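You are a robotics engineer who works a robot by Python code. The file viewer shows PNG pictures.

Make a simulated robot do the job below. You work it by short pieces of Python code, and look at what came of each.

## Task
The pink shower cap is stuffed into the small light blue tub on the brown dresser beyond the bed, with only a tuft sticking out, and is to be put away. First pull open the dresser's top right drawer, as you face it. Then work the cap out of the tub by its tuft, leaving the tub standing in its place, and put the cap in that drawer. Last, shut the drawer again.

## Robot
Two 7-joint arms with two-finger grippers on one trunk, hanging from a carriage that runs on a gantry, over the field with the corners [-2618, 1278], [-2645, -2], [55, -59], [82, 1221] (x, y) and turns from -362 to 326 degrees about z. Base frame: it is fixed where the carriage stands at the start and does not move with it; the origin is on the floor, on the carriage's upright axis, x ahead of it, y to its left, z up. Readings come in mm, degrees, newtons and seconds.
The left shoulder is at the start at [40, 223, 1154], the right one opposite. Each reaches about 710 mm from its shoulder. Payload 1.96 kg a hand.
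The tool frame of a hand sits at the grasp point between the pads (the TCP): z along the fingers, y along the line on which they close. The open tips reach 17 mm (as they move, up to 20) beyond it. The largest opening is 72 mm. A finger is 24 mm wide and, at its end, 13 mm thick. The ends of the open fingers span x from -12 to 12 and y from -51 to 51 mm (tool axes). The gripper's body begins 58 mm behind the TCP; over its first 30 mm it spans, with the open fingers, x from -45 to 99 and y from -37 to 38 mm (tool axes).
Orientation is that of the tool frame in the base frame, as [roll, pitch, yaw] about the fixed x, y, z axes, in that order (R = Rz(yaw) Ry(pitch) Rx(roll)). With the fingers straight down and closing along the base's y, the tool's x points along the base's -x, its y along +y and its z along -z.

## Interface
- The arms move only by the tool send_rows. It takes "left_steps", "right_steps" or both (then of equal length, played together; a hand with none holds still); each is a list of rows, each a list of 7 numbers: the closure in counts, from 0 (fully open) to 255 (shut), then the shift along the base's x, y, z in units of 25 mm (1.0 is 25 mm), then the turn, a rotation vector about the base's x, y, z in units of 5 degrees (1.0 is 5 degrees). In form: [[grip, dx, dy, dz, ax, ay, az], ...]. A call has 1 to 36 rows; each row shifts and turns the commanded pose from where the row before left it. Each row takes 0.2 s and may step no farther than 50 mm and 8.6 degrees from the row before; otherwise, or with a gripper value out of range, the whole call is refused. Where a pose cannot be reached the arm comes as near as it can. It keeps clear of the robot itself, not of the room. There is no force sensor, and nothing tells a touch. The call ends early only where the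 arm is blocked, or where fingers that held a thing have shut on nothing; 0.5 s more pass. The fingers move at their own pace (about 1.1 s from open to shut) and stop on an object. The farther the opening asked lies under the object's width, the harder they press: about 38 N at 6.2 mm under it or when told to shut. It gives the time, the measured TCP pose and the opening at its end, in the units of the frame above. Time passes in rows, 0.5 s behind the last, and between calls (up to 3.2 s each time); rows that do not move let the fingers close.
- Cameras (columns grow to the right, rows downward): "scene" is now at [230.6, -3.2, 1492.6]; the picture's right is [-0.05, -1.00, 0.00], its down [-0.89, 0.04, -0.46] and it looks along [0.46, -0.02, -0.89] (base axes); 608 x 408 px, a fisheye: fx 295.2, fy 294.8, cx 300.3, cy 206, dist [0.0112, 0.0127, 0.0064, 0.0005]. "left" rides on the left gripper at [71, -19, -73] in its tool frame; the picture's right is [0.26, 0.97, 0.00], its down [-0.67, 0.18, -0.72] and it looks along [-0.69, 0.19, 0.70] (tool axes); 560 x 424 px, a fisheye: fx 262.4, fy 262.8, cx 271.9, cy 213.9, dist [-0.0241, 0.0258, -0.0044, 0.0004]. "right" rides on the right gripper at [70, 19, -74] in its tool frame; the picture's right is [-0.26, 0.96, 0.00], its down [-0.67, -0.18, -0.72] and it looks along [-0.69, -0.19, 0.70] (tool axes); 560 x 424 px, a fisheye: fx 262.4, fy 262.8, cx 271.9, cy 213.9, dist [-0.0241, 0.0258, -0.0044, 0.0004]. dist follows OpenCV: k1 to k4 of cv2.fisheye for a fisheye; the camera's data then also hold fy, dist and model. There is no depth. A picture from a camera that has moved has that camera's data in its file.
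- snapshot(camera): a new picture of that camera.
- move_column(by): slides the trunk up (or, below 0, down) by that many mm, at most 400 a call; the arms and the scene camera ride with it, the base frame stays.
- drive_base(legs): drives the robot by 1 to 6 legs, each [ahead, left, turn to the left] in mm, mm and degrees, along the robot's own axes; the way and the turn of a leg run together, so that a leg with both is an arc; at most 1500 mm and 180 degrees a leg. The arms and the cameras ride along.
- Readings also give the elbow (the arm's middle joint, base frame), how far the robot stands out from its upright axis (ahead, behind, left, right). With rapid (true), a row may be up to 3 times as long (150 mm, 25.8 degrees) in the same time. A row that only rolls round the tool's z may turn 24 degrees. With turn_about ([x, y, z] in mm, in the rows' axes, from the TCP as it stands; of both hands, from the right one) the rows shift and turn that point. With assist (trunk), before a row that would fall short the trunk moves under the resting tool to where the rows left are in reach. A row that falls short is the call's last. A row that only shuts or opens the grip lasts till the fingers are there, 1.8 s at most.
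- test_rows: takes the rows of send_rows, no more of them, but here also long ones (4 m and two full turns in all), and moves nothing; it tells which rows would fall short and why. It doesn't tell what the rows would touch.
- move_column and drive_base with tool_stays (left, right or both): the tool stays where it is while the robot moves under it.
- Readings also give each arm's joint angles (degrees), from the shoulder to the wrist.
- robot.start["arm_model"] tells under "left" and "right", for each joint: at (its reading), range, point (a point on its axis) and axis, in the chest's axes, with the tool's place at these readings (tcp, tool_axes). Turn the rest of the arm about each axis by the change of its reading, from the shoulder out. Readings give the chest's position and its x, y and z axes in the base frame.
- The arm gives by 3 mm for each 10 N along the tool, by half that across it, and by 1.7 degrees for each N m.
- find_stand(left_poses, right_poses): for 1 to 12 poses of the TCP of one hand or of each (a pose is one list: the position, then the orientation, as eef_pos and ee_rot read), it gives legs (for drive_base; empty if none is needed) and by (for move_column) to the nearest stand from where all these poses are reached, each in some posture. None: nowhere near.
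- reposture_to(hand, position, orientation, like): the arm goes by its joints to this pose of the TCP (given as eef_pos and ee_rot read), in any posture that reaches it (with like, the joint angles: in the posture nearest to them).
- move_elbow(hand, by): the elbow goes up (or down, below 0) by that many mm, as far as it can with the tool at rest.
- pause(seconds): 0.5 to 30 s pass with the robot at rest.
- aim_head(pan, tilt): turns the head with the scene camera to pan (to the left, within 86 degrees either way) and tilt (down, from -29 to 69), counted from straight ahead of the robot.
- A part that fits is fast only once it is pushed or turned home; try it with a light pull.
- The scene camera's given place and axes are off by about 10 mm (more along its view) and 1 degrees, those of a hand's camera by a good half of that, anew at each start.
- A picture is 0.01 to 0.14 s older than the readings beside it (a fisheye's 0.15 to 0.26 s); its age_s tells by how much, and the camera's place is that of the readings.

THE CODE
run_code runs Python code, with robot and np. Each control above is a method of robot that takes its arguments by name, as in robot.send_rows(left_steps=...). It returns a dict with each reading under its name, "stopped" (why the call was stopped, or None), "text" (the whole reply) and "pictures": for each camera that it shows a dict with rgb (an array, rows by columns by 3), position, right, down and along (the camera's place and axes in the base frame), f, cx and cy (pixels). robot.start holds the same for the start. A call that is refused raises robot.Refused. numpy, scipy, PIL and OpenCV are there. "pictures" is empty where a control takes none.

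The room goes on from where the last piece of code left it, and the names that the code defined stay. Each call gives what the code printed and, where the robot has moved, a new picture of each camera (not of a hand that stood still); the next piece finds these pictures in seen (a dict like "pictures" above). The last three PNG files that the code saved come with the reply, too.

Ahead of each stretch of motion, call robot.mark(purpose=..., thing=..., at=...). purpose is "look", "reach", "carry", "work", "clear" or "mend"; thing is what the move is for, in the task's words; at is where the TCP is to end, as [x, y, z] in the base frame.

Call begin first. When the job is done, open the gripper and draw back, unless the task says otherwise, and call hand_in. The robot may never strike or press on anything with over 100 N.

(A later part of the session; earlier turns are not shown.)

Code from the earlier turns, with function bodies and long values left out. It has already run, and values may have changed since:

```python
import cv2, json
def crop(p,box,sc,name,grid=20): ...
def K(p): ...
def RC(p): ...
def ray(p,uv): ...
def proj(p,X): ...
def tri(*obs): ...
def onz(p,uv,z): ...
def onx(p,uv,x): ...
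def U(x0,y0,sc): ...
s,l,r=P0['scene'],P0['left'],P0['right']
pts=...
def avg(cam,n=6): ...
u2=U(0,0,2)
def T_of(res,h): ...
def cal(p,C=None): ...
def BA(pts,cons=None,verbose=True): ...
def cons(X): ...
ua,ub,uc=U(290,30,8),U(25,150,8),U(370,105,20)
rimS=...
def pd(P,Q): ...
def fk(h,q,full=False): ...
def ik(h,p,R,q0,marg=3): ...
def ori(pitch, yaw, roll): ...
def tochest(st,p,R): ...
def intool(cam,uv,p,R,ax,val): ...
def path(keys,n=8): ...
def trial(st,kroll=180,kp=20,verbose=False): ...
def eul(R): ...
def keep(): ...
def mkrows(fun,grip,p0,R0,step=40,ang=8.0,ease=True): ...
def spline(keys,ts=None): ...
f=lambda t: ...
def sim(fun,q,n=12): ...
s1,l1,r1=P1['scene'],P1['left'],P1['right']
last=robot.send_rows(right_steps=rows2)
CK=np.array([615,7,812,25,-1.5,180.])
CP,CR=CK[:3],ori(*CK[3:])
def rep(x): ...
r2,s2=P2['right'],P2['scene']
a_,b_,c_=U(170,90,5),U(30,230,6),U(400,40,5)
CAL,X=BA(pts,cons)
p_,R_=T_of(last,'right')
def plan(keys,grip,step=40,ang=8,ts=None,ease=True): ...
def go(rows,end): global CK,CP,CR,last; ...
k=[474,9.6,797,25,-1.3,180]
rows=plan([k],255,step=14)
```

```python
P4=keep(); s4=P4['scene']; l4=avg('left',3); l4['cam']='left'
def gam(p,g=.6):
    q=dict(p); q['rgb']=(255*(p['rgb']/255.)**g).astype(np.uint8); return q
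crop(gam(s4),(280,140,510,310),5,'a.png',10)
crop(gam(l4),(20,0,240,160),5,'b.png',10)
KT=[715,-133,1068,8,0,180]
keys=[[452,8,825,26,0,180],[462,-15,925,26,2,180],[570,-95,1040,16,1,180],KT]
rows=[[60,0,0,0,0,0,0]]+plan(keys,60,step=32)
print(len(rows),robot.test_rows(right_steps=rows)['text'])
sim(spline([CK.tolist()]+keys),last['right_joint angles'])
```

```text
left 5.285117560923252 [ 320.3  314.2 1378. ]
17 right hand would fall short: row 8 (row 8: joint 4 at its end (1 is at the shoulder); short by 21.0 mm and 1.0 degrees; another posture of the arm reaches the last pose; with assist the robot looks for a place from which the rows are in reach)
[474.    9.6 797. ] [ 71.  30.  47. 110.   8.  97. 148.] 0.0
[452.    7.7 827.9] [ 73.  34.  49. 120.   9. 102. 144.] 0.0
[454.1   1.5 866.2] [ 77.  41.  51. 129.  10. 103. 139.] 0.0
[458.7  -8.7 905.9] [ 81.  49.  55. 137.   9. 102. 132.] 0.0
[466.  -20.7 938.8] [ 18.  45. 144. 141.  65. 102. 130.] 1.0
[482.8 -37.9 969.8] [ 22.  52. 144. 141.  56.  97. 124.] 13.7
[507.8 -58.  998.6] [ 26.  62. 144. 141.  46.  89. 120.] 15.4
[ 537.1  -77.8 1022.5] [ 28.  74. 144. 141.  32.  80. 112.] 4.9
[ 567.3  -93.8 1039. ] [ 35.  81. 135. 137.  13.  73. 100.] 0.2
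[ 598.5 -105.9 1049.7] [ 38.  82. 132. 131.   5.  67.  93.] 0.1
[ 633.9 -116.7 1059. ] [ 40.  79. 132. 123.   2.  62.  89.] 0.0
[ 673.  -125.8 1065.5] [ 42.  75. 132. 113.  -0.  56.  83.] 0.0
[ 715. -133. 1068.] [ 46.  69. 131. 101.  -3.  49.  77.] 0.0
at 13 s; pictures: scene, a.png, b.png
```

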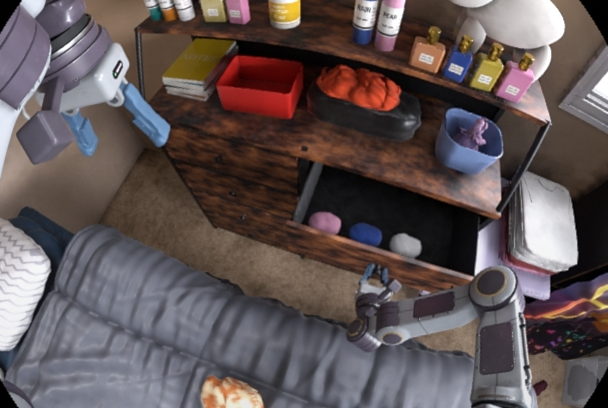

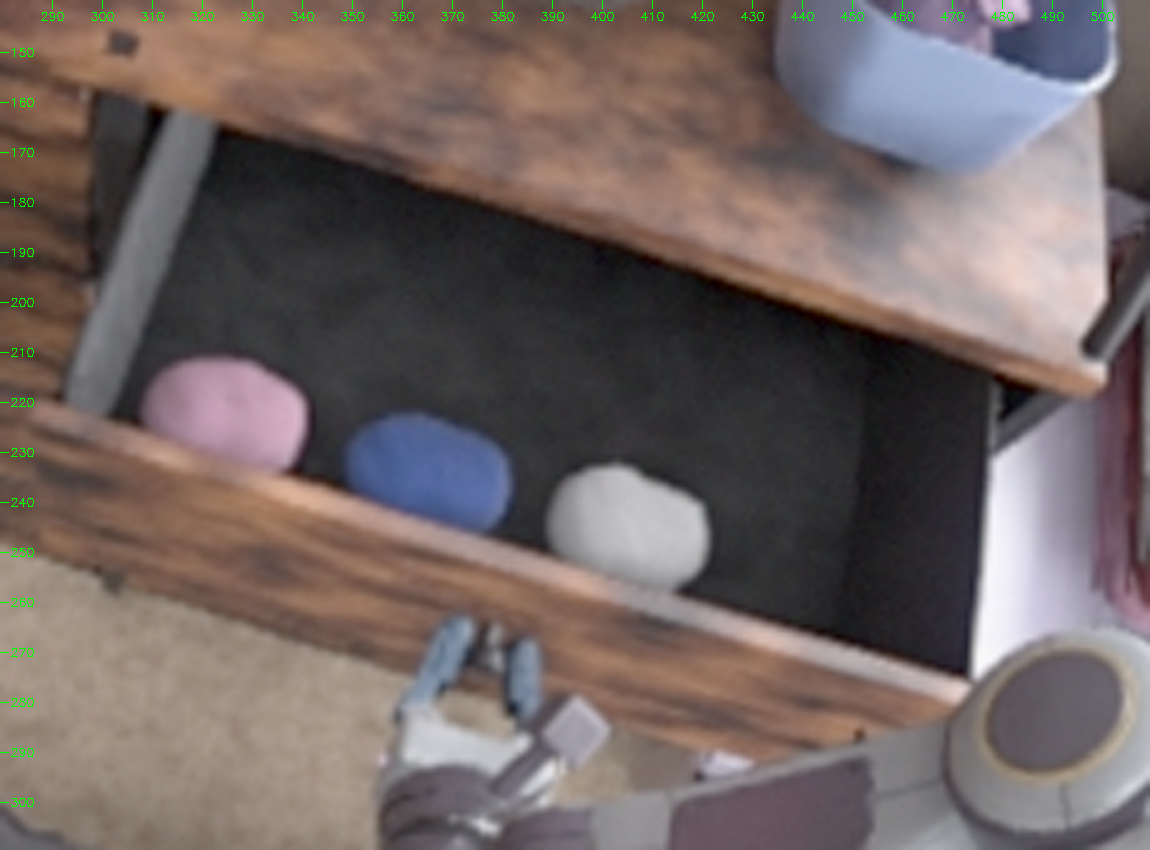

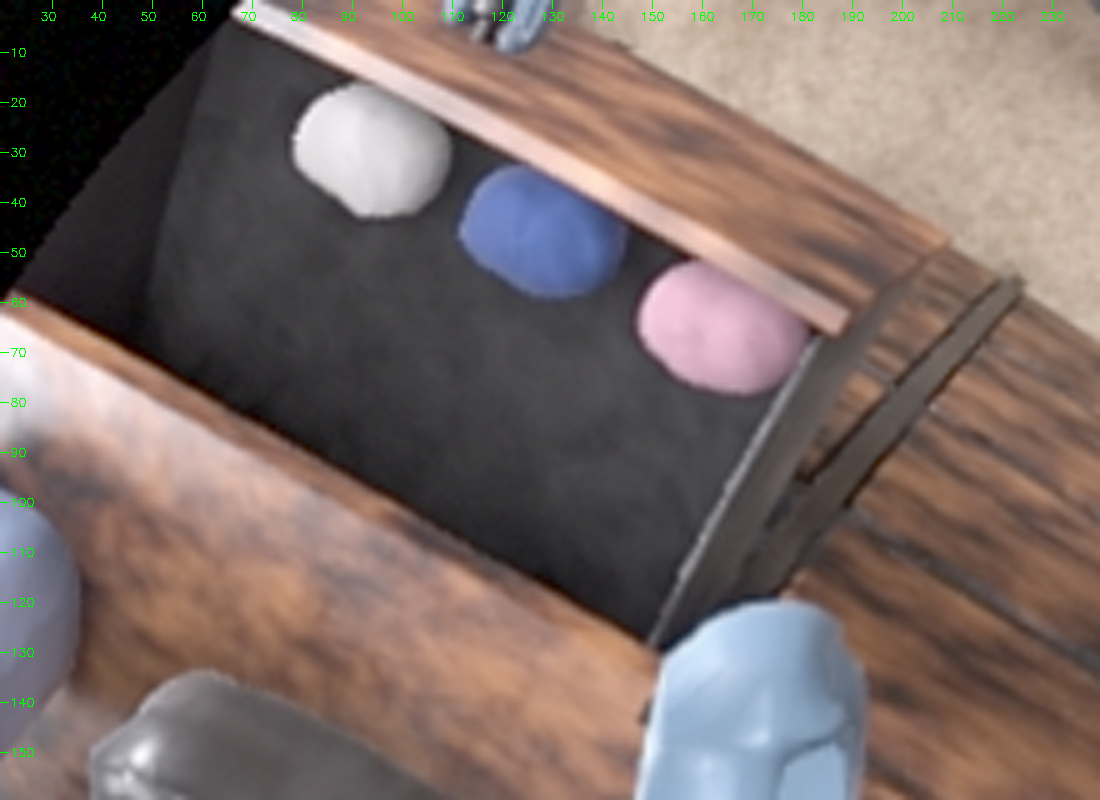

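```python
a_,b_=U(280,140,5),U(20,0,5); S4,L4=cal(s4),cal(l4)
for n,a,b in [('white',(628,530),(371,150)),('blue',(428,476),(543,231)),('pink',(225,416),(724,327)),('corner',(20,418),(850,317))]: print(n,tri((S4,a_(*a)),(L4,b_(*b))))
print('front top',[onz(S4,a_(*a),895) for a in [(965,682),(950,700),(500,545),(500,565)]])
print('right wall top',[onz(S4,a_(*a),880) for a in [(993,385),(970,672)]])
for z in (690,700,710,720,740): print(z,[onz(S4,a_(*a),z) for a in [(868,360),(838,625)]],[onz(L4,b_(*a),z) for a in [(148,320),(205,40)]])
print('white outline',[onz(S4,a_(*a),735) for a in [(548,520),(618,463),(695,495),(710,545),(670,590)]])
keys=[[452,12,825,25,-2,180],[466,22,925,25,-6,180],[530,5,975,20,-8,180],[620,-65,1035,14,-5,180],KT]
rows=[[60,0,0,0,0,0,0]]+plan(keys,60,step=32)
print(len(rows),robot.test_rows(right_steps=rows)['text'])
sim(spline([CK.tolist()]+keys),last['right_joint angles'])
```

```text
white (array([606.1, -67.5, 721.6]), array([0.8, 0.8]))
blue (array([604.8,  52.9, 720. ]), array([0.8, 0.8]))
pink (array([603. , 172.8, 725.2]), array([1., 1.]))
corner (array([506.3, 251.8, 884.6]), array([0.2, 0.2]))
front top [array([ 504.5, -197.9,  895. ]), array([ 494.2, -190.9,  895. ]), array([508.2,  34.1, 895. ]), array([499.3,  32.1, 895. ])]
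right wall top [array([ 671.1, -211.2,  880. ]), array([ 515.9, -208.6,  880. ])]
690 [array([ 784. , -222.5,  690. ]), array([ 598.4, -220.2,  690. ])] [array([ 786. , -220.9,  690. ]), array([ 599.4, -231.6,  690. ])]
700 [array([ 777.6, -217.9,  700. ]), array([ 594.3, -215.7,  700. ])] [array([ 779.4, -213. ,  700. ]), array([ 595.5, -223.6,  700. ])]
710 [array([ 771.2, -213.4,  710. ]), array([ 590.2, -211.2,  710. ])] [array([ 772.7, -205.1,  710. ]), array([ 591.5, -215.5,  710. ])]
720 [array([ 764.8, -208.9,  720. ]), array([ 586.2, -206.7,  720. ])] [array([ 766.1, -197.2,  720. ]), array([ 587.6, -207.4,  720. ])]
740 [array([ 752. , -199.9,  740. ]), array([ 578. , -197.8,  740. ])] [array([ 752.8, -181.4,  740. ]), array([ 579.8, -191.3,  740. ])]
white outline [array([593.6, -17.3, 735. ]), array([639.4, -51.1, 735. ]), array([ 633.5, -100.1,  735. ]), array([ 606.1, -113.9,  735. ]), array([573.2, -94.6, 735. ])]
17 every row is in reach
[474.    9.6 797. ] [ 71.  30.  47. 110.   8.  97. 148.] 0.0
[452.   12.3 828.1] [ 71.  33.  52. 118.   8. 105. 142.] 0.0
[454.9  16.9 867.8] [ 70.  38.  60. 125.   5. 108. 132.] 0.0
[461.6  21.3 908.4] [ 70.  41.  68. 130.   1. 111. 121.] 0.0
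[475.2  20.6 938.7] [ 68.  44.  76. 132.  -1. 112. 112.] 0.0
[509.2  12.  962. ] [ 71.  48.  79. 130.  -2. 108. 107.] 0.0
[540.9  -0.2 983. ] [ 73.  52.  82. 128.  -2. 103. 103.] 0.0
[ 568.   -19.7 1003.1] [ 74.  58.  85. 127.  -3.  96.  99.] 0.0
[ 594.8  -43.8 1021.3] [ 74.  64.  88. 125.  -5.  87.  94.] 0.0
[ 622.8  -67.1 1036.3] [ 70.  68.  95. 122.  -6.  79.  90.] 0.2
[ 652.5  -88.9 1048.9] [ 67.  71. 101. 117.  -2.  69.  90.] 0.0
[ 683.2 -110.8 1059.6] [ 68.  73. 102. 110.  -2.  59.  89.] 0.0
[ 715. -133. 1068.] [ 69.  73. 102. 101.  -3.  49.  88.] 0.0
at 13 s; pictures: scene
```

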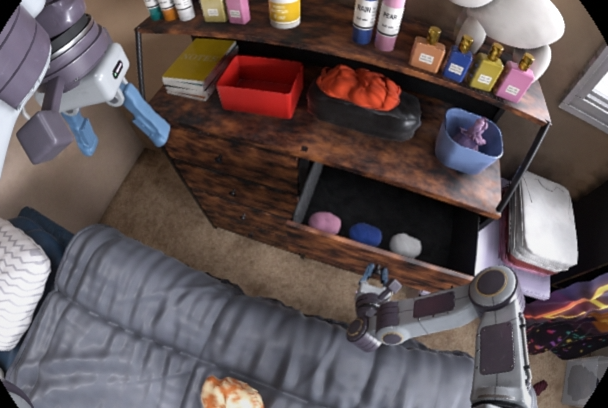

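```python
rows=[[70,.08,0,0,0,0,0],[70,0,0,0,0,0,0]]
CP=CP+[2,0,0]; CK[0]+=2
rows+=plan(keys,lambda u:70-50*u,step=32)
robot.mark(purpose="reach",thing="tuft of the pink shower cap",at=[815,-133,1046])
go(rows,KT)
```

```text
{'stopped': None, 't': 17.4, 'right_eef_pos': [718.2, -131.7, 1069.2], 'right_ee_rot': [-179.3, -81.9, -0.5], 'right_finger_gap': 65.3, 'right_joint angles': [72.0, 72.5, 99.6, 100.7, -1.8, 48.8, 89.2], 'right_elbow': [348.4, -321.1, 1129.7], 'chest position': [49.4, 61.1, 1155.0]}
err [3.2 1.3 1.2] [0.1 0.1 0.2]
at 17 s; pictures: scene, right
```

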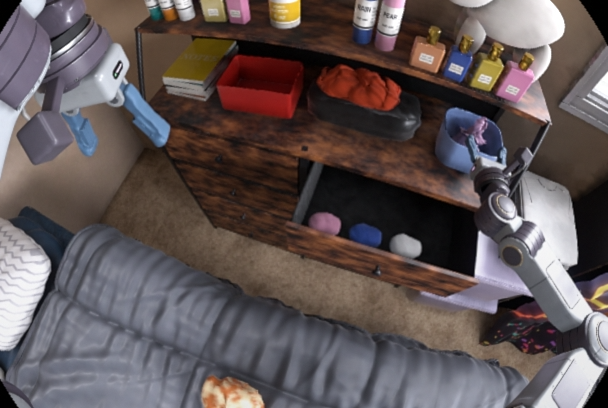

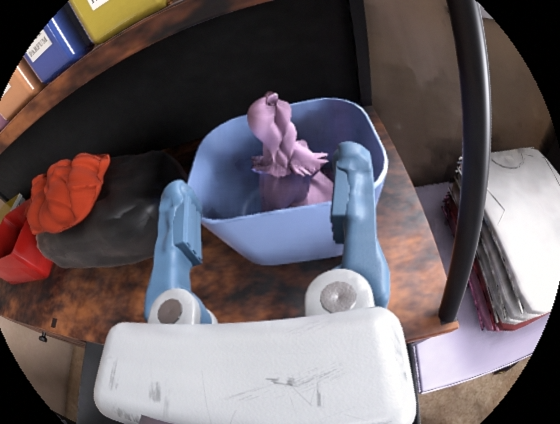

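```python
P5=keep(); r5=avg('right',4); r5['cam']='right'; s5=P5['scene']
crop(gam(r5,.8),(170,70,400,280),5,'a.png',10)
crop(r5,(0,0,560,424),2,'b.png',40)
crop(s5,(420,90,560,240),7,'c.png',10)
print(proj(cal(r5),[X['tufttop'],X['topcorner'],X['mark'],X['bluelabel']]))
```

```text
right 6.326884117076315 [ 655.2 -151.3 1150.4]
[[263.9  99.8]
 [456.9 332.5]
 [ 51.8 325. ]
 [ 25.1  48.4]]
at 17 s; pictures: a.png, b.png, c.png
```

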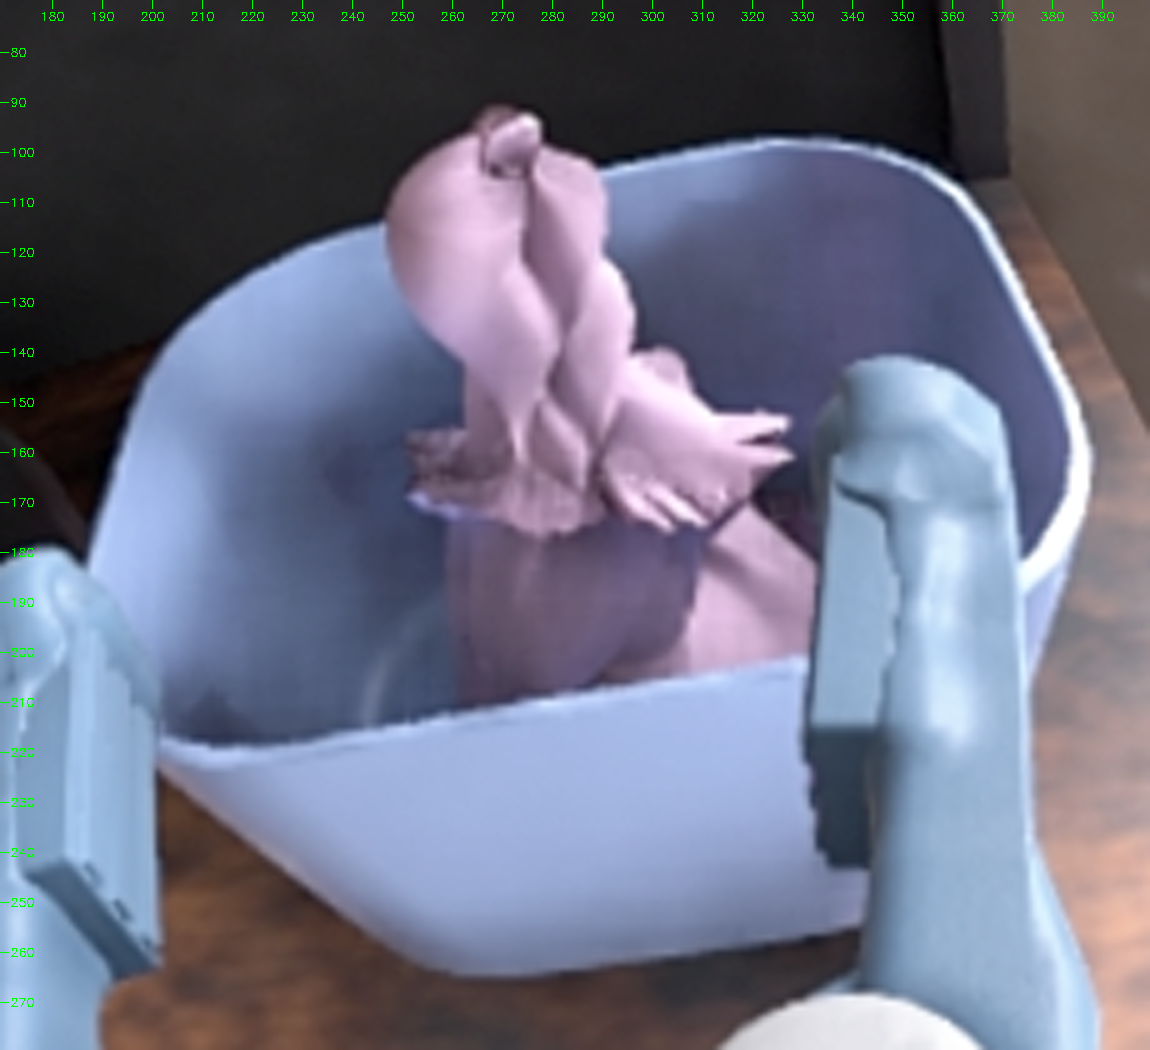

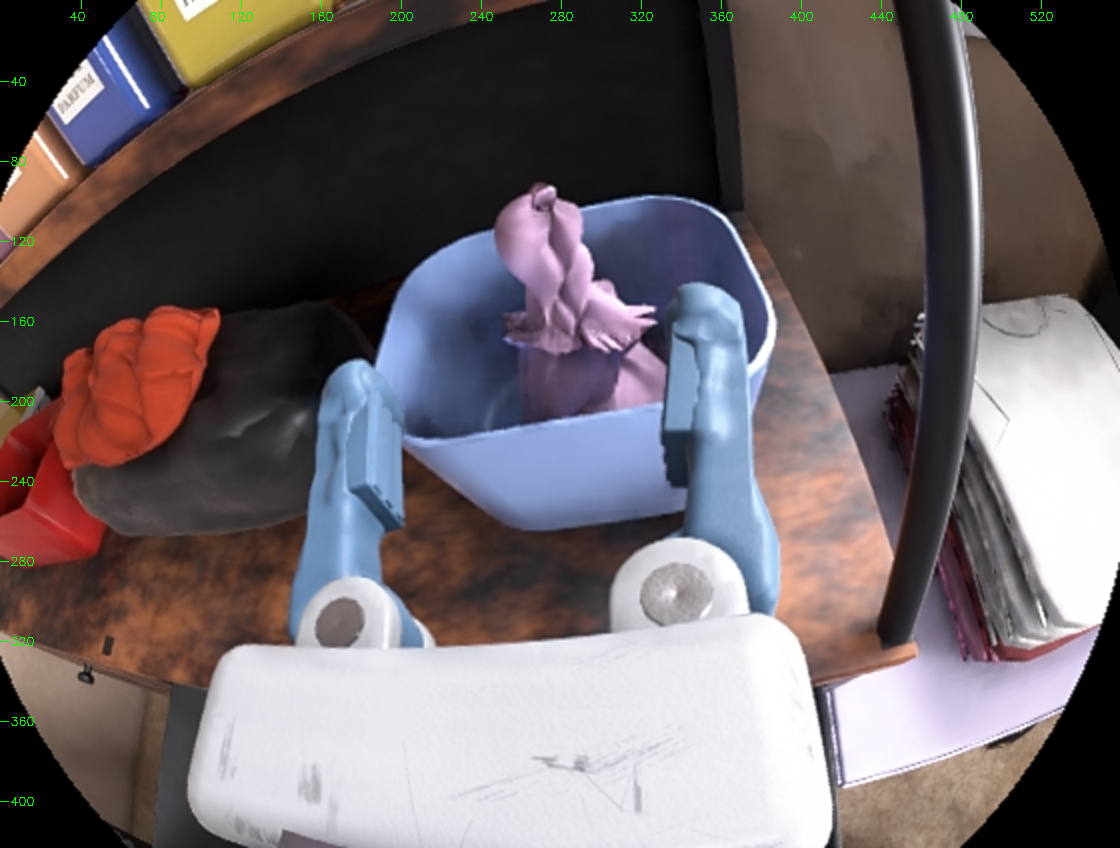

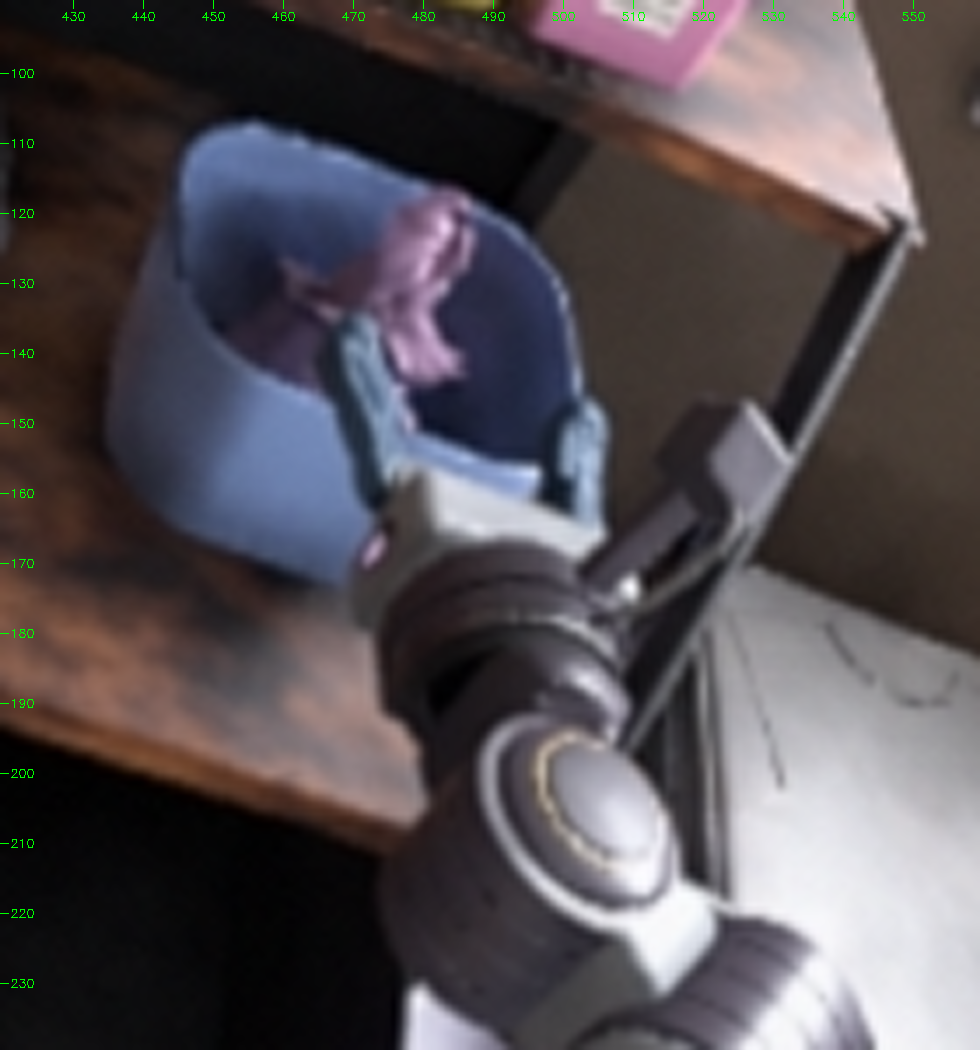

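```python
a_=U(170,70,5)
pts['mark']+=[(r5,u2(108,645))]; pts['topcorner']+=[(r5,u2(916,644))]; pts['bluelabel']+=[(r5,u2(76,94))]; pts['tufttop']+=[(r5,a_(512,130))]
CAL,X=BA(pts,cons,False); print({c:CAL[c].round(2).tolist() for c in CAL})
for n in ['knob1','mark','topcorner','shelfcorner','tufttop','bluelabel','pinklabel']: print(n,X[n],np.array([np.linalg.norm(proj(cal(o[0]),X[n])[0]-o[1]) for o in pts[n]]))
R5,S0,L0,S5=cal(r5),cal(s),cal(l),cal(s5)
rimR=[a_(*q) for q in [(92,550),(140,390),(185,320),(280,262),(380,225),(620,168),(780,141),(880,152),(960,200),(1030,320),(1080,440),(1070,520),(1030,575),(800,663),(600,692),(400,730),(260,760),(170,745)]]
for z in range(1010,1036,3):
    a=np.array([onz(S0,q,z) for q in rimS]);b=np.array([onz(R5,q,z) for q in rimR]);print(z,round(pd(b,a),1),b.min(0),b.max(0))
print('lobe',tri((S0,ua(485,436)),(L0,ub(553,422)),(R5,a_(790,440))))
print('spike',tri((S0,ua(262,413)),(L0,ub(762,520)),(R5,a_(410,437))))
print('tuft sides',[onx(R5,a_(*q),816) for q in [(387,230),(605,195),(465,365),(635,320)]])
print('wad',[onx(R5,a_(*q),816) for q in [(447,560),(457,700),(815,560),(700,570)]])
for xx in (788,792): print('shelf low',[onx(R5,u2(*q),xx) for q in [(500,3),(400,37),(200,140),(20,285)]],'top',[onx(R5,u2(*q),xx) for q in [(370,3),(200,88),(20,245)]])
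print('base front',[onz(R5,a_(*q),918) for q in [(460,975),(850,925)]])
```

```text
{'scene': [5.7, -5.49, 5.77, -1.32, 0.18, 0.55], 'left': [-0.98, 8.04, 12.52, 0.3, 0.23, -1.25], 'right': [5.86, 0.32, 3.13, -0.02, -0.05, -0.34]}
knob1 [661.5   6.1 793. ] [1.2 0.4 0.4 0.9 1.9 0.7 0.8]
mark [698.4 263.8 912.8] [0.3 0.5 0.6 1.  1.1 0.5]
topcorner [ 679.  -264.5  911.4] [1.5 0.4 1.5 3.1 1.1 0.7]
shelfcorner [ 793.3 -262.9 1143.8] [0.2 0.5 0.3]
tufttop [ 835.6 -137.  1053.7] [1.7 0.6 0.3 0.3]
bluelabel [ 805.3  -10.3 1171.7] [0.6 1.5 0.3 0.3]
pinklabel [ 801.9 -139.4 1174.9] [0.1 0.2 0.3]
1010 3.1 [ 760.8 -211.8 1010. ] [ 893.3  -48.4 1010. ]
1013 2.7 [ 758.5 -210.6 1013. ] [ 888.1  -50.8 1013. ]
1016 2.8 [ 756.2 -209.4 1016. ] [ 882.9  -53.2 1016. ]
1019 3.3 [ 753.9 -208.1 1019. ] [ 877.7  -55.5 1019. ]
1022 4.0 [ 751.6 -206.9 1022. ] [ 872.5  -57.9 1022. ]
1025 4.8 [ 749.3 -205.7 1025. ] [ 867.3  -60.3 1025. ]
1028 5.6 [ 747.  -204.5 1028. ] [ 862.1  -62.7 1028. ]
1031 6.4 [ 744.7 -203.3 1031. ] [ 856.8  -65.  1031. ]
1034 7.3 [ 742.5 -202.  1034. ] [ 851.6  -67.4 1034. ]
lobe (array([ 812.2, -167.7, 1000.3]), array([1.9, 2. , 1. ]))
spike (array([ 840.3, -100.6,  992.1]), array([3.2, 1.2, 2.4]))
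tuft sides [array([ 816. , -118.2, 1053.4]), array([ 816. , -148.9, 1050.6]), array([ 816. , -121.7, 1026.5]), array([ 816. , -148.5, 1027.9])]
wad [array([ 816. , -106.4,  985.6]), array([816. , -96.3, 946.2]), array([ 816. , -170.2,  967.2]), array([ 816. , -149.2,  970.3])]
shelf low [array([ 788. , -146.2, 1132.5]), array([ 788. , -121.5, 1132.5]), array([ 788. ,  -57. , 1132.2]), array([ 788. ,   65.8, 1132. ])] top [array([ 788. , -118.1, 1143.6]), array([ 788. ,  -66.2, 1145.4]), array([ 788. ,   45.4, 1144.3])]
shelf low [array([ 792. , -145.9, 1132.1]), array([ 792. , -120.4, 1132. ]), array([ 792. ,  -54. , 1131.8]), array([ 792. ,   72.6, 1131.5])] top [array([ 792. , -116.9, 1143.5]), array([ 792. ,  -63.5, 1145.4]), array([ 792. ,   51.6, 1144.2])]
base front [array([769.5, -88. , 918. ]), array([ 767.2, -165.5,  918. ])]
at 17 s; pictures: none, as the robot has not moved
```

```python
def rebase():
    global CP,CR,CK
    CP,CR=T_of(last,'right'); CK=CK.copy(); CK[:3]=CP
rebase()
k=[778,-134,1056,8,0,180]
robot.mark(purpose="reach",thing="tuft of the pink shower cap",at=[820,-134,1045])
go(plan([k],20,step=20),k)
```

```text
{'stopped': None, 't': 19.0, 'right_eef_pos': [776.2, -133.0, 1055.8], 'right_ee_rot': [178.2, -82.1, 1.6], 'right_finger_gap': 65.3, 'right_joint angles': [73.4, 62.1, 98.1, 80.6, -2.8, 39.4, 87.9], 'right_elbow': [378.0, -285.8, 1113.3], 'chest position': [49.4, 61.1, 1155.0]}
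err [-1.8  1.  -0.2] [-0.2 -0.1 -0.2]
at 19 s; pictures: scene, right
```

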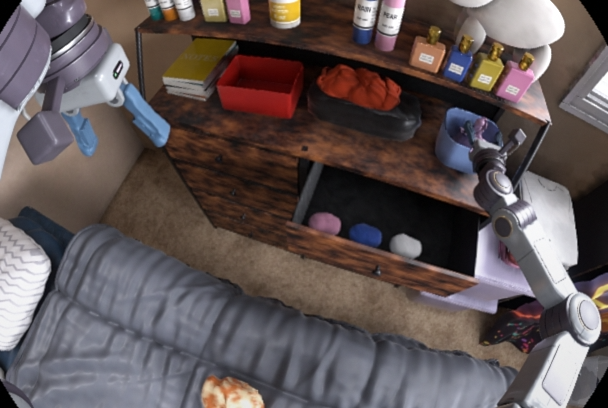

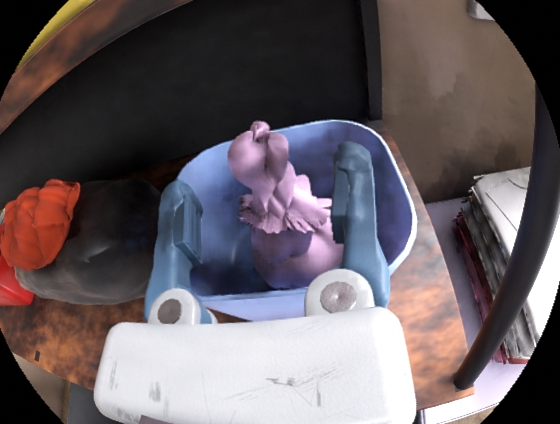

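```python
P6=keep(); r6=avg('right',4); r6['cam']='right'; R6=cal(r6)
crop(gam(r6,.75),(190,105,400,315),5,'a.png',10)
# plane sweep between the two close views
from scipy.ndimage import uniform_filter, gaussian_filter
def rays(p,u,v):
    x=(u-p['cx'])/p['f'];y=(v-p['cy'])/p['fy'];td=np.hypot(x,y);k=p['dist'];t=td.copy()
    for i in range(10): t-=(t*(1+k[0]*t**2+k[1]*t**4+k[2]*t**6+k[3]*t**8)-td)/(1+3*k[0]*t**2+5*k[1]*t**4+7*k[2]*t**6+9*k[3]*t**8)
    s_=np.sin(t)/np.maximum(td,1e-9); return np.stack([x*s_,y*s_,np.cos(t)],-1)@RC(p).T
def gray(p): return p['rgb'].astype(np.float32).mean(2)
def sweep(A,B,box,ds,w=9):
    u,v=np.meshgrid(np.arange(box[0],box[2]).astype(float),np.arange(box[1],box[3]).astype(float)); D=rays(A,u,v)
    a=gray(A)[box[1]:box[3],box[0]:box[2]]; gb=gray(B); sc=[]
    m=lambda z:gaussian_filter(z,w/3)
    for d in ds:
        uv=proj(B,(A['position']+D*d).reshape(-1,3)).reshape(*u.shape,2).astype(np.float32)
        b=cv2.remap(gb,uv[...,0],uv[...,1],cv2.INTER_CUBIC)
        sc.append((m(a*b)-m(a)*m(b))/np.sqrt(np.maximum(m(a*a)-m(a)**2,1)*np.maximum(m(b*b)-m(b)**2,1)))
    sc=np.array(sc); return A['position']+D*ds[sc.argmax(0)][...,None],sc.max(0)
box=(190,105,420,315); W,C=sweep(R6,R5,box,np.arange(90,300,1.))
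for uv in [(260,130),(260,138),(266,152),(268,168),(275,180),(270,195),(265,205),(280,212),(245,205),(245,218),(268,230),(298,226),(325,203),(303,182),(285,250),(308,238),(322,238),(285,268),(280,291),(240,297),(330,123),(414,220)]:
    print(uv,W[uv[1]-box[1],uv[0]-box[0]],round(float(C[uv[1]-box[1],uv[0]-box[0]]),2))
```

```text
right 2.40904394595233 [ 711.9 -151.8 1135.3]
(260, 130) [ 808.3 -138.2 1067.2] 0.8
(260, 138) [ 803.  -138.1 1066.8] 0.82
(266, 152) [ 790.  -141.1 1069. ] 0.73
(268, 168) [ 791.8 -139.2 1059.1] 0.29
(275, 180) [ 793.1 -140.  1050.1] 0.65
(270, 195) [ 803.3 -132.5 1029.4] 0.7
(265, 205) [ 799.9 -128.8 1026.2] 0.69
(280, 212) [ 796.1 -136.  1022.8] 0.8
(245, 205) [ 820.5 -109.6 1005.2] 0.75
(245, 218) [ 807.9 -110.9 1007.9] 0.82
(268, 230) [ 791.4 -127.2 1015.1] 0.9
(298, 226) [ 790.  -143.8 1016. ] 0.85
(325, 203) [ 804.1 -160.3 1013.1] 0.75
(303, 182) [ 833.  -149.1 1002.4] 0.69
(285, 250) [ 794.1 -130.3  985.1] 0.81
(308, 238) [ 808.1 -145.   971.6] 0.94
(322, 238) [ 799.8 -154.9  982.5] 0.99
(285, 268) [ 810.8 -117.8  922.1] 0.28
(280, 291) [ 753.3 -133.4 1021.6] 0.92
(240, 297) [ 752.9 -114.  1020.6] 0.72
(330, 123) [ 859.7 -175.2 1026.4] 0.96
(414, 220) [ 782.4 -206.6 1012.6] 0.91
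at 19 s; pictures: a.png
```

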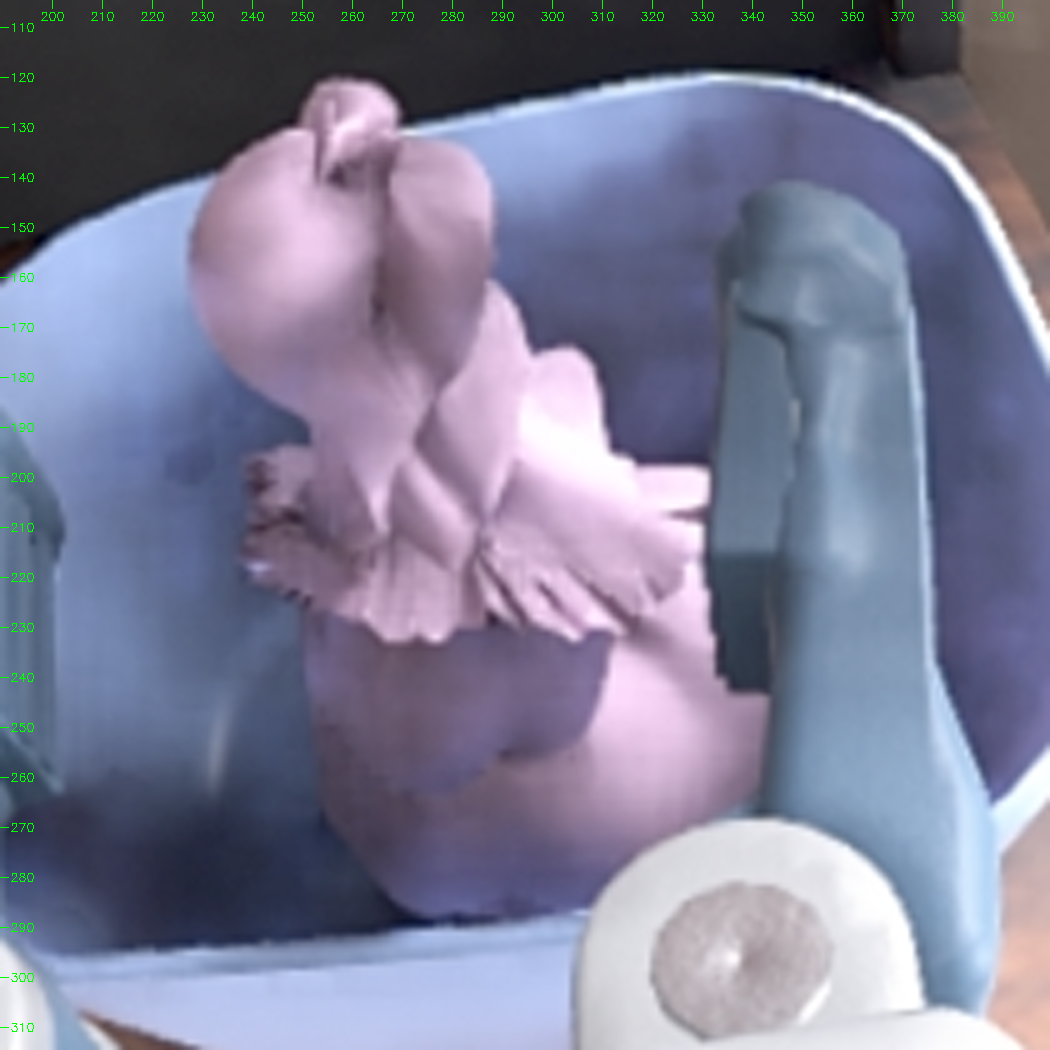

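```python
b_=U(190,105,5)
for xx in (806,812,818): print([onx(R6,b_(*q),xx) for q in [(190,265),(495,220),(308,440),(530,370)]])
print('wad',[onx(R6,b_(*q),805) for q in [(305,680),(320,800),(770,740),(710,560)]],[onz(R6,b_(*q),945) for q in [(420,915),(580,905),(320,800)]])
p_,R_=T_of(last,'right')
for q in [(339,622),(677,594)]: print(intool(R6,u2(*q),p_,R_,2,-51),intool(r6,u2(*q),p_,R_,2,-51))
print('pad', [intool(R6,q,p_,R_,0,x) for q,x in [(a_(68,862),9),(a_(160,965),-9),(a_(805,728),9),(a_(822,862),-9)]])
rebase()
KG=[811,-134.5,1047,12,0,180]
keys=[KG,[811,-134.5,1085,8,0,180],[811,-100,1092,3,0,150],[808,-62,1085,0,0,105],[790,-55,1080,0,0,90],[690,-55,1085,0,0,90]]
rows=plan(keys,20,step=20); print(len(rows),robot.test_rows(right_steps=rows)['text'])
sim(spline([CK.tolist()]+keys),last['right_joint angles'])
```

```text
[array([ 806. , -119.8, 1058.2]), array([ 806. , -148.2, 1055.2]), array([ 806. , -122.7, 1031.3]), array([ 806. , -147.6, 1035. ])]
[array([ 812. , -117.4, 1053.5]), array([ 812. , -147.7, 1050.3]), array([ 812. , -120.5, 1024.8]), array([ 812. , -147. , 1028.8])]
[array([ 818. , -115. , 1048.8]), array([ 818. , -147.1, 1045.4]), array([ 818. , -118.3, 1018.3]), array([ 818. , -146.4, 1022.5])]
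wad [array([ 805. , -107.2,  985.7]), array([805. , -97.4, 949.2]), array([ 805. , -169.5,  945.2]), array([ 805. , -163.1,  997.2])] [array([ 784.8, -112.2,  945. ]), array([ 782.9, -136.9,  945. ]), array([807.1, -96.1, 945. ])]
[ 19.8 -12.4 -51. ] [ 20.  -20.6 -51. ]
[ 19.4  24.9 -51. ] [ 19.   19.9 -51. ]
pad [array([  9. , -21.9, -20.8]), array([ -9. , -24.7, -16.8]), array([  9. ,  26.7, -20.2]), array([ -9. ,  26.8, -16.6])]
22 every row is in reach
[ 776.2 -133.  1055.8] [73. 62. 98. 80. -3. 39. 88.] 0.0
[ 811.  -134.5 1061.5] [ 77.  55. 100.  66.   5.  32.  89.] 0.2
[ 811.  -131.8 1087.8] [79. 56. 99. 68.  1. 33. 85.] 0.1
[ 811.  -119.  1090.8] [81. 54. 94. 68. -2. 35. 76.] 0.1
[ 811.  -103.8 1091.9] [83. 52. 89. 68. -4. 37. 65.] 0.1
[ 810.9  -93.2 1091.8] [86. 51. 84. 67. -6. 38. 56.] 0.1
[ 810.6  -83.3 1090.6] [87. 49. 80. 67. -8. 39. 48.] 0.1
[ 810.   -74.2 1088.8] [89. 47. 75. 66. -9. 40. 40.] 0.1
[ 808.9  -66.3 1086.5] [91. 46. 71. 66. -9. 42. 33.] 0.1
[ 806.2  -59.7 1083.8] [94. 45. 66. 67. -9. 43. 26.] 0.2
[ 791.6  -55.  1080. ] [97. 46. 61. 72. -9. 47. 18.] 0.0
[ 755.5  -55.  1080.9] [100.  51.  58.  86. -12.  55.  14.] 0.0
[ 690.  -55. 1085.] [107.  58.  50. 106. -23.  66.   4.] 0.1
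at 19 s; pictures: scene
```

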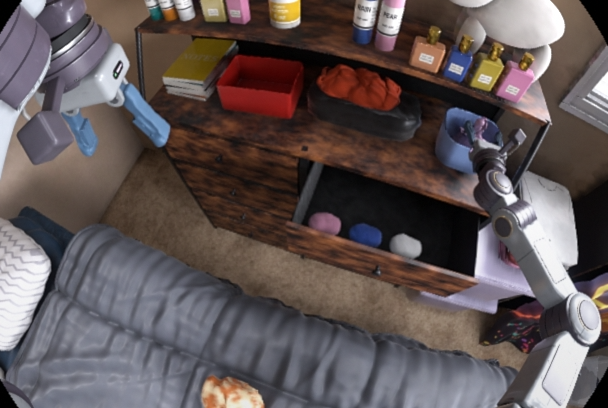

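```python
KG=[811,-131.5,1047,12,0,180]
robot.mark(purpose="reach",thing="tuft of the pink shower cap",at=KG[:3])
go(plan([KG],lambda u:20+40*u,step=12)+[[255,0,0,0,0,0,0]],KG)
```

```text
{'stopped': None, 't': 21.8, 'right_eef_pos': [811.8, -133.3, 1047.4], 'right_ee_rot': [-180.0, -77.8, 0.0], 'right_finger_gap': 23.1, 'right_joint angles': [76.0, 54.3, 99.6, 65.2, 5.1, 31.6, 89.7], 'right_elbow': [396.2, -254.7, 1118.4], 'chest position': [49.4, 61.2, 1155.0]}
err [ 0.8 -1.8  0.4] [0.  0.2 0. ]
at 22 s; pictures: scene, right
```

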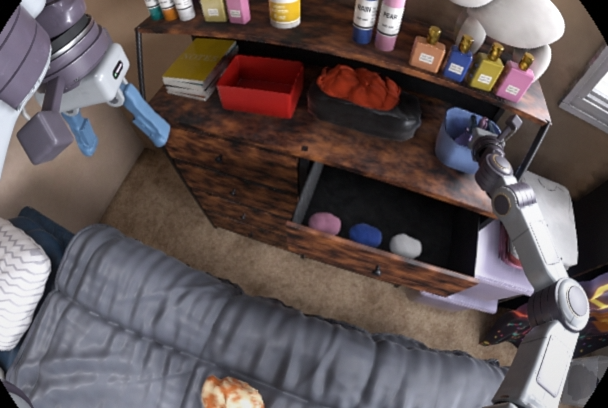

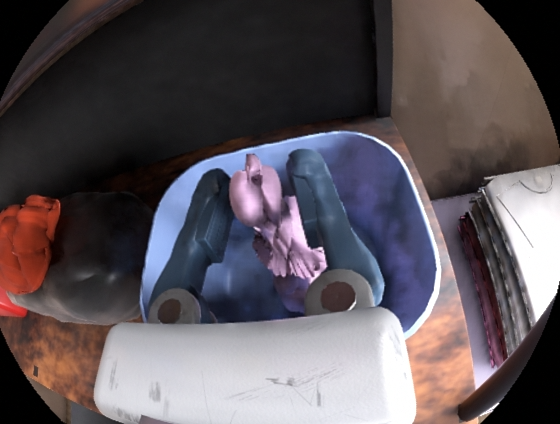

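```python
P7=keep(); r7=avg('right',3); r7['cam']='right'; s7=avg('scene',3); s7['cam']='scene'
crop(gam(r7,.7),(170,120,400,340),5,'a.png',10)
crop(gam(s7,.8),(425,95,535,195),9,'b.png',10)
```

```text
right 3.1031502750548055 [ 753.  -151.7 1132.4]
scene 0.5345991560284338 [ 266.5  141.1 1493. ]
at 22 s; pictures: a.png, b.png
```

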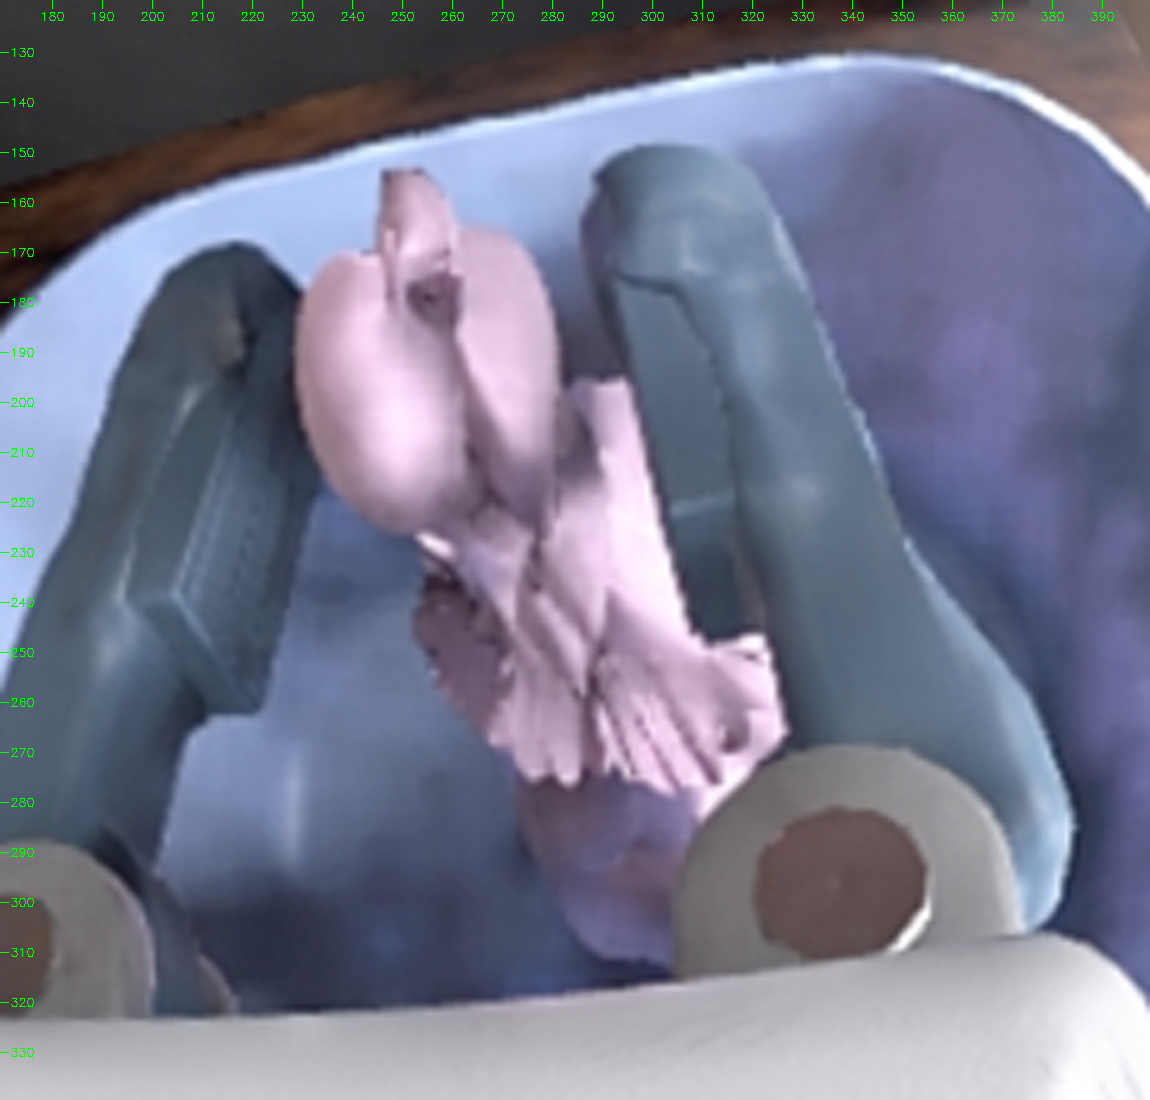

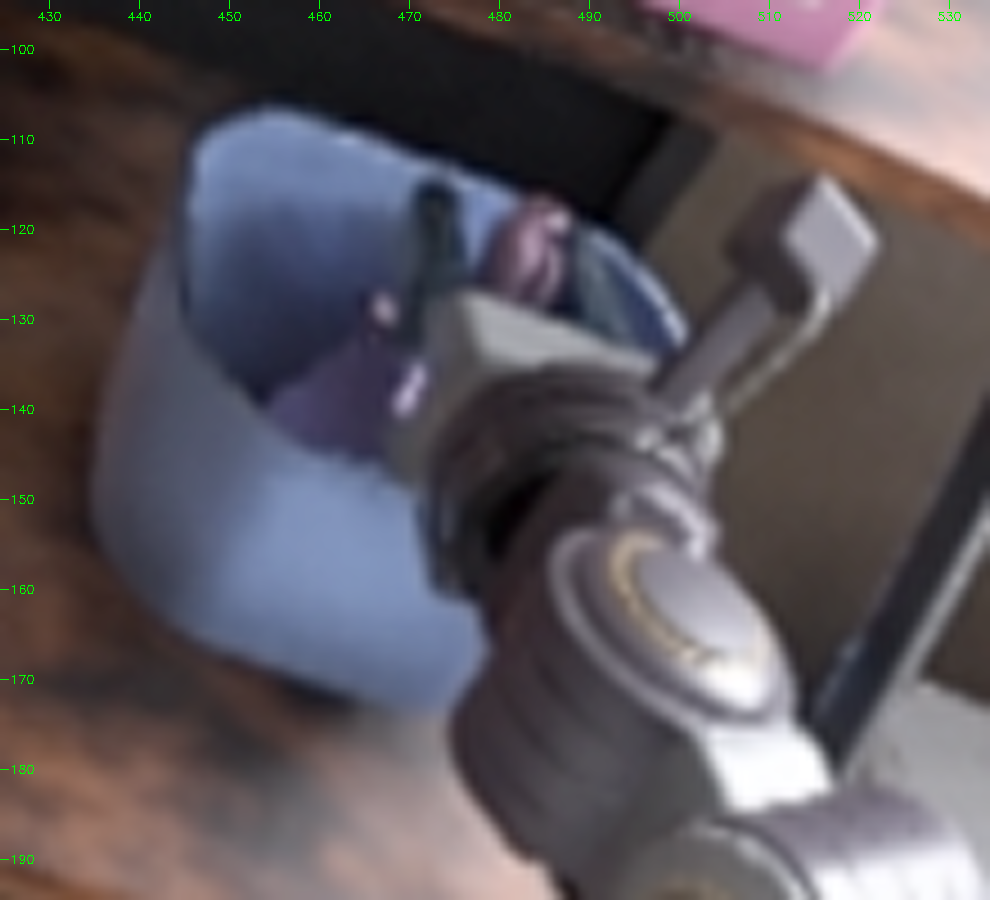

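```python
rebase()
k=[805,-131,1088,7,0,180]
robot.mark(purpose="work",thing="pink shower cap, out of the light blue tub",at=[690,-55,1085])
go(plan([k],255,step=7),k)
```

```text
{'stopped': None, 't': 23.7, 'right_eef_pos': [805.5, -130.5, 1086.8], 'right_ee_rot': [-178.6, -83.0, -1.5], 'right_finger_gap': 17.5, 'right_joint angles': [78.3, 57.0, 99.2, 70.8, 1.8, 34.6, 87.9], 'right_elbow': [393.4, -261.4, 1128.2], 'chest position': [49.3, 61.1, 1155.0]}
err [ 0.5  0.5 -1.2] [ 0.2 -0.  -0.1]
at 24 s; pictures: scene, right
```

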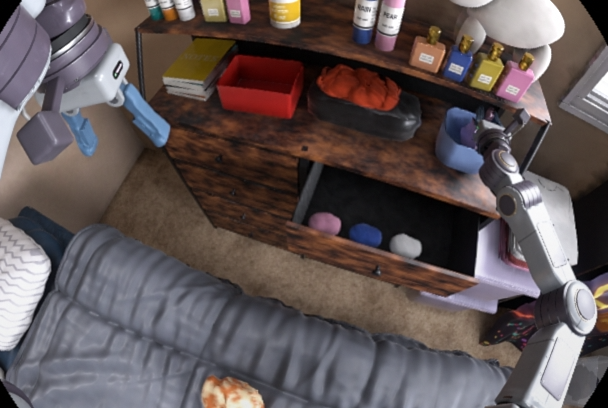

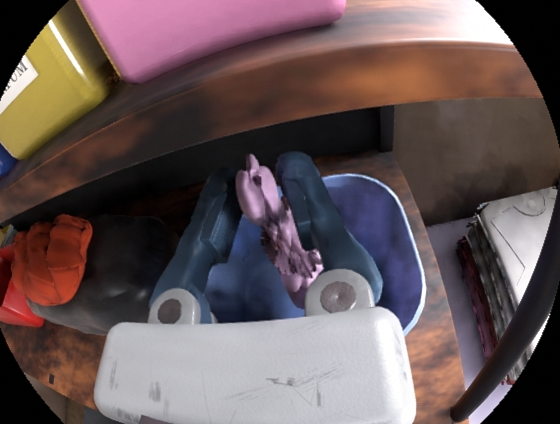

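```python
P8=keep(); r8,s8=P8['right'],P8['scene']
crop(gam(r8,.7),(170,120,400,340),5,'a.png',10)
crop(gam(s8,.8),(425,85,545,195),8,'b.png',10)
```

```text
at 24 s; pictures: a.png, b.png
```

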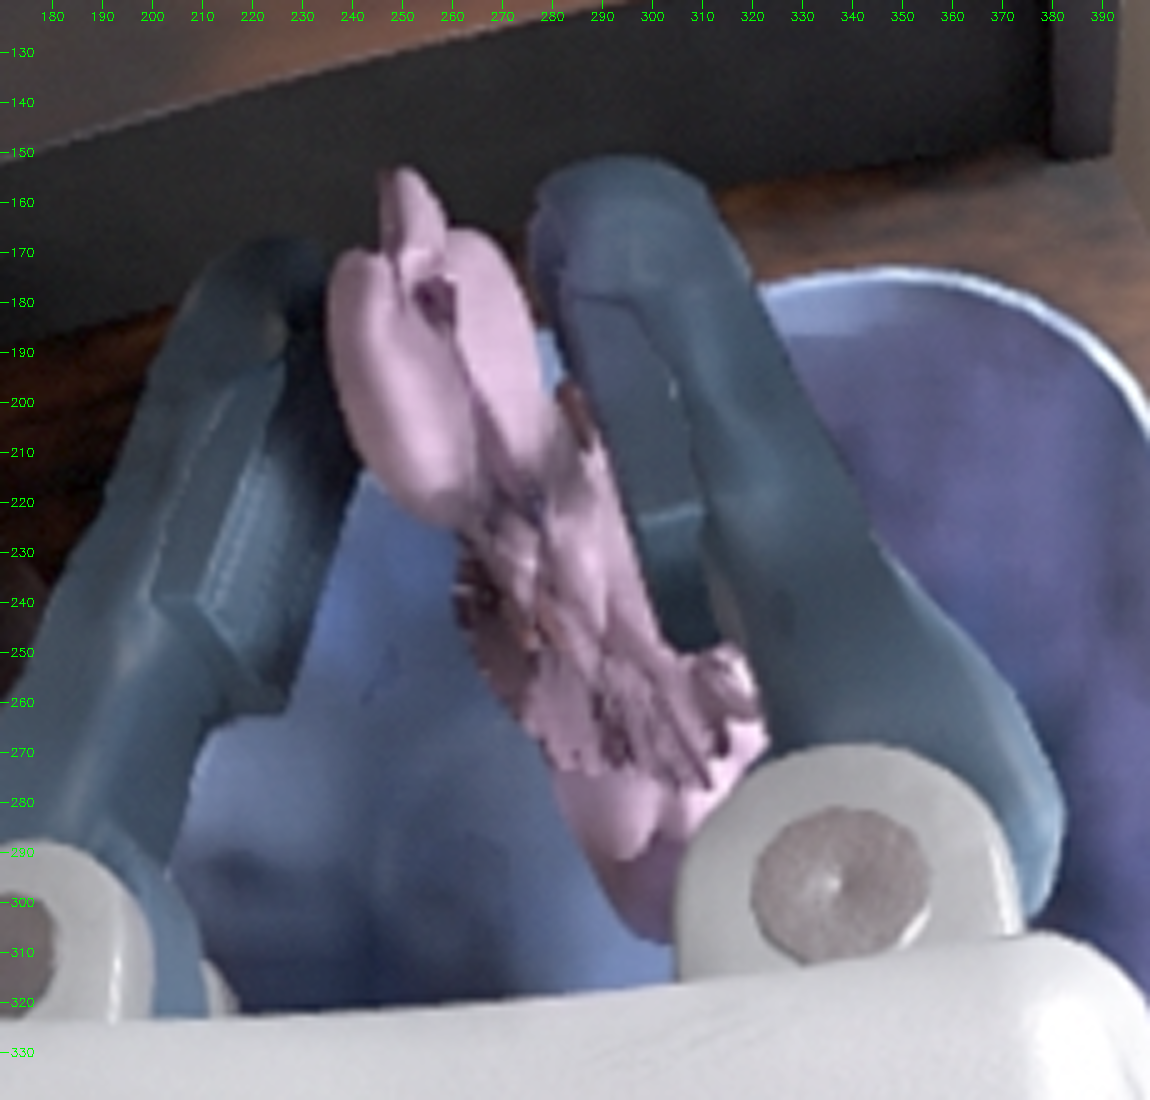

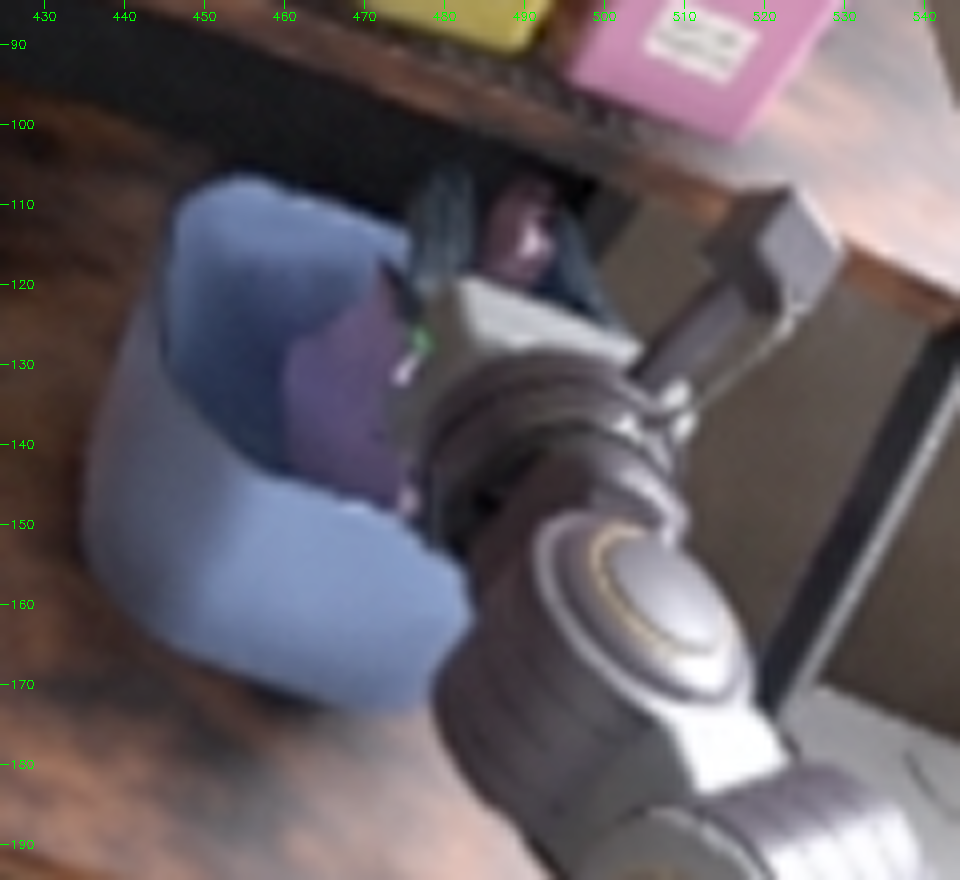

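```python
rebase()
k=[805,-82,1083,3,0,93]
rows=plan([[805,-98,1090,5,0,145],k],255,step=12,ang=7)
print(len(rows),robot.test_rows(right_steps=rows)['text'])
go(rows,k)
```

```text
14 every row is in reach
{'stopped': None, 't': 27.0, 'right_eef_pos': [802.9, -82.0, 1084.1], 'right_ee_rot': [93.2, -3.2, 90.0], 'right_finger_gap': 17.5, 'right_joint angles': [96.3, 49.0, 65.7, 70.1, -3.5, 41.2, 20.0], 'right_elbow': [410.2, -231.5, 1160.8], 'chest position': [50.5, 61.3, 1152.0]}
err [-2.1  0.   1.1] [0.2 0.2 0.2]
at 27 s; pictures: scene, right
```

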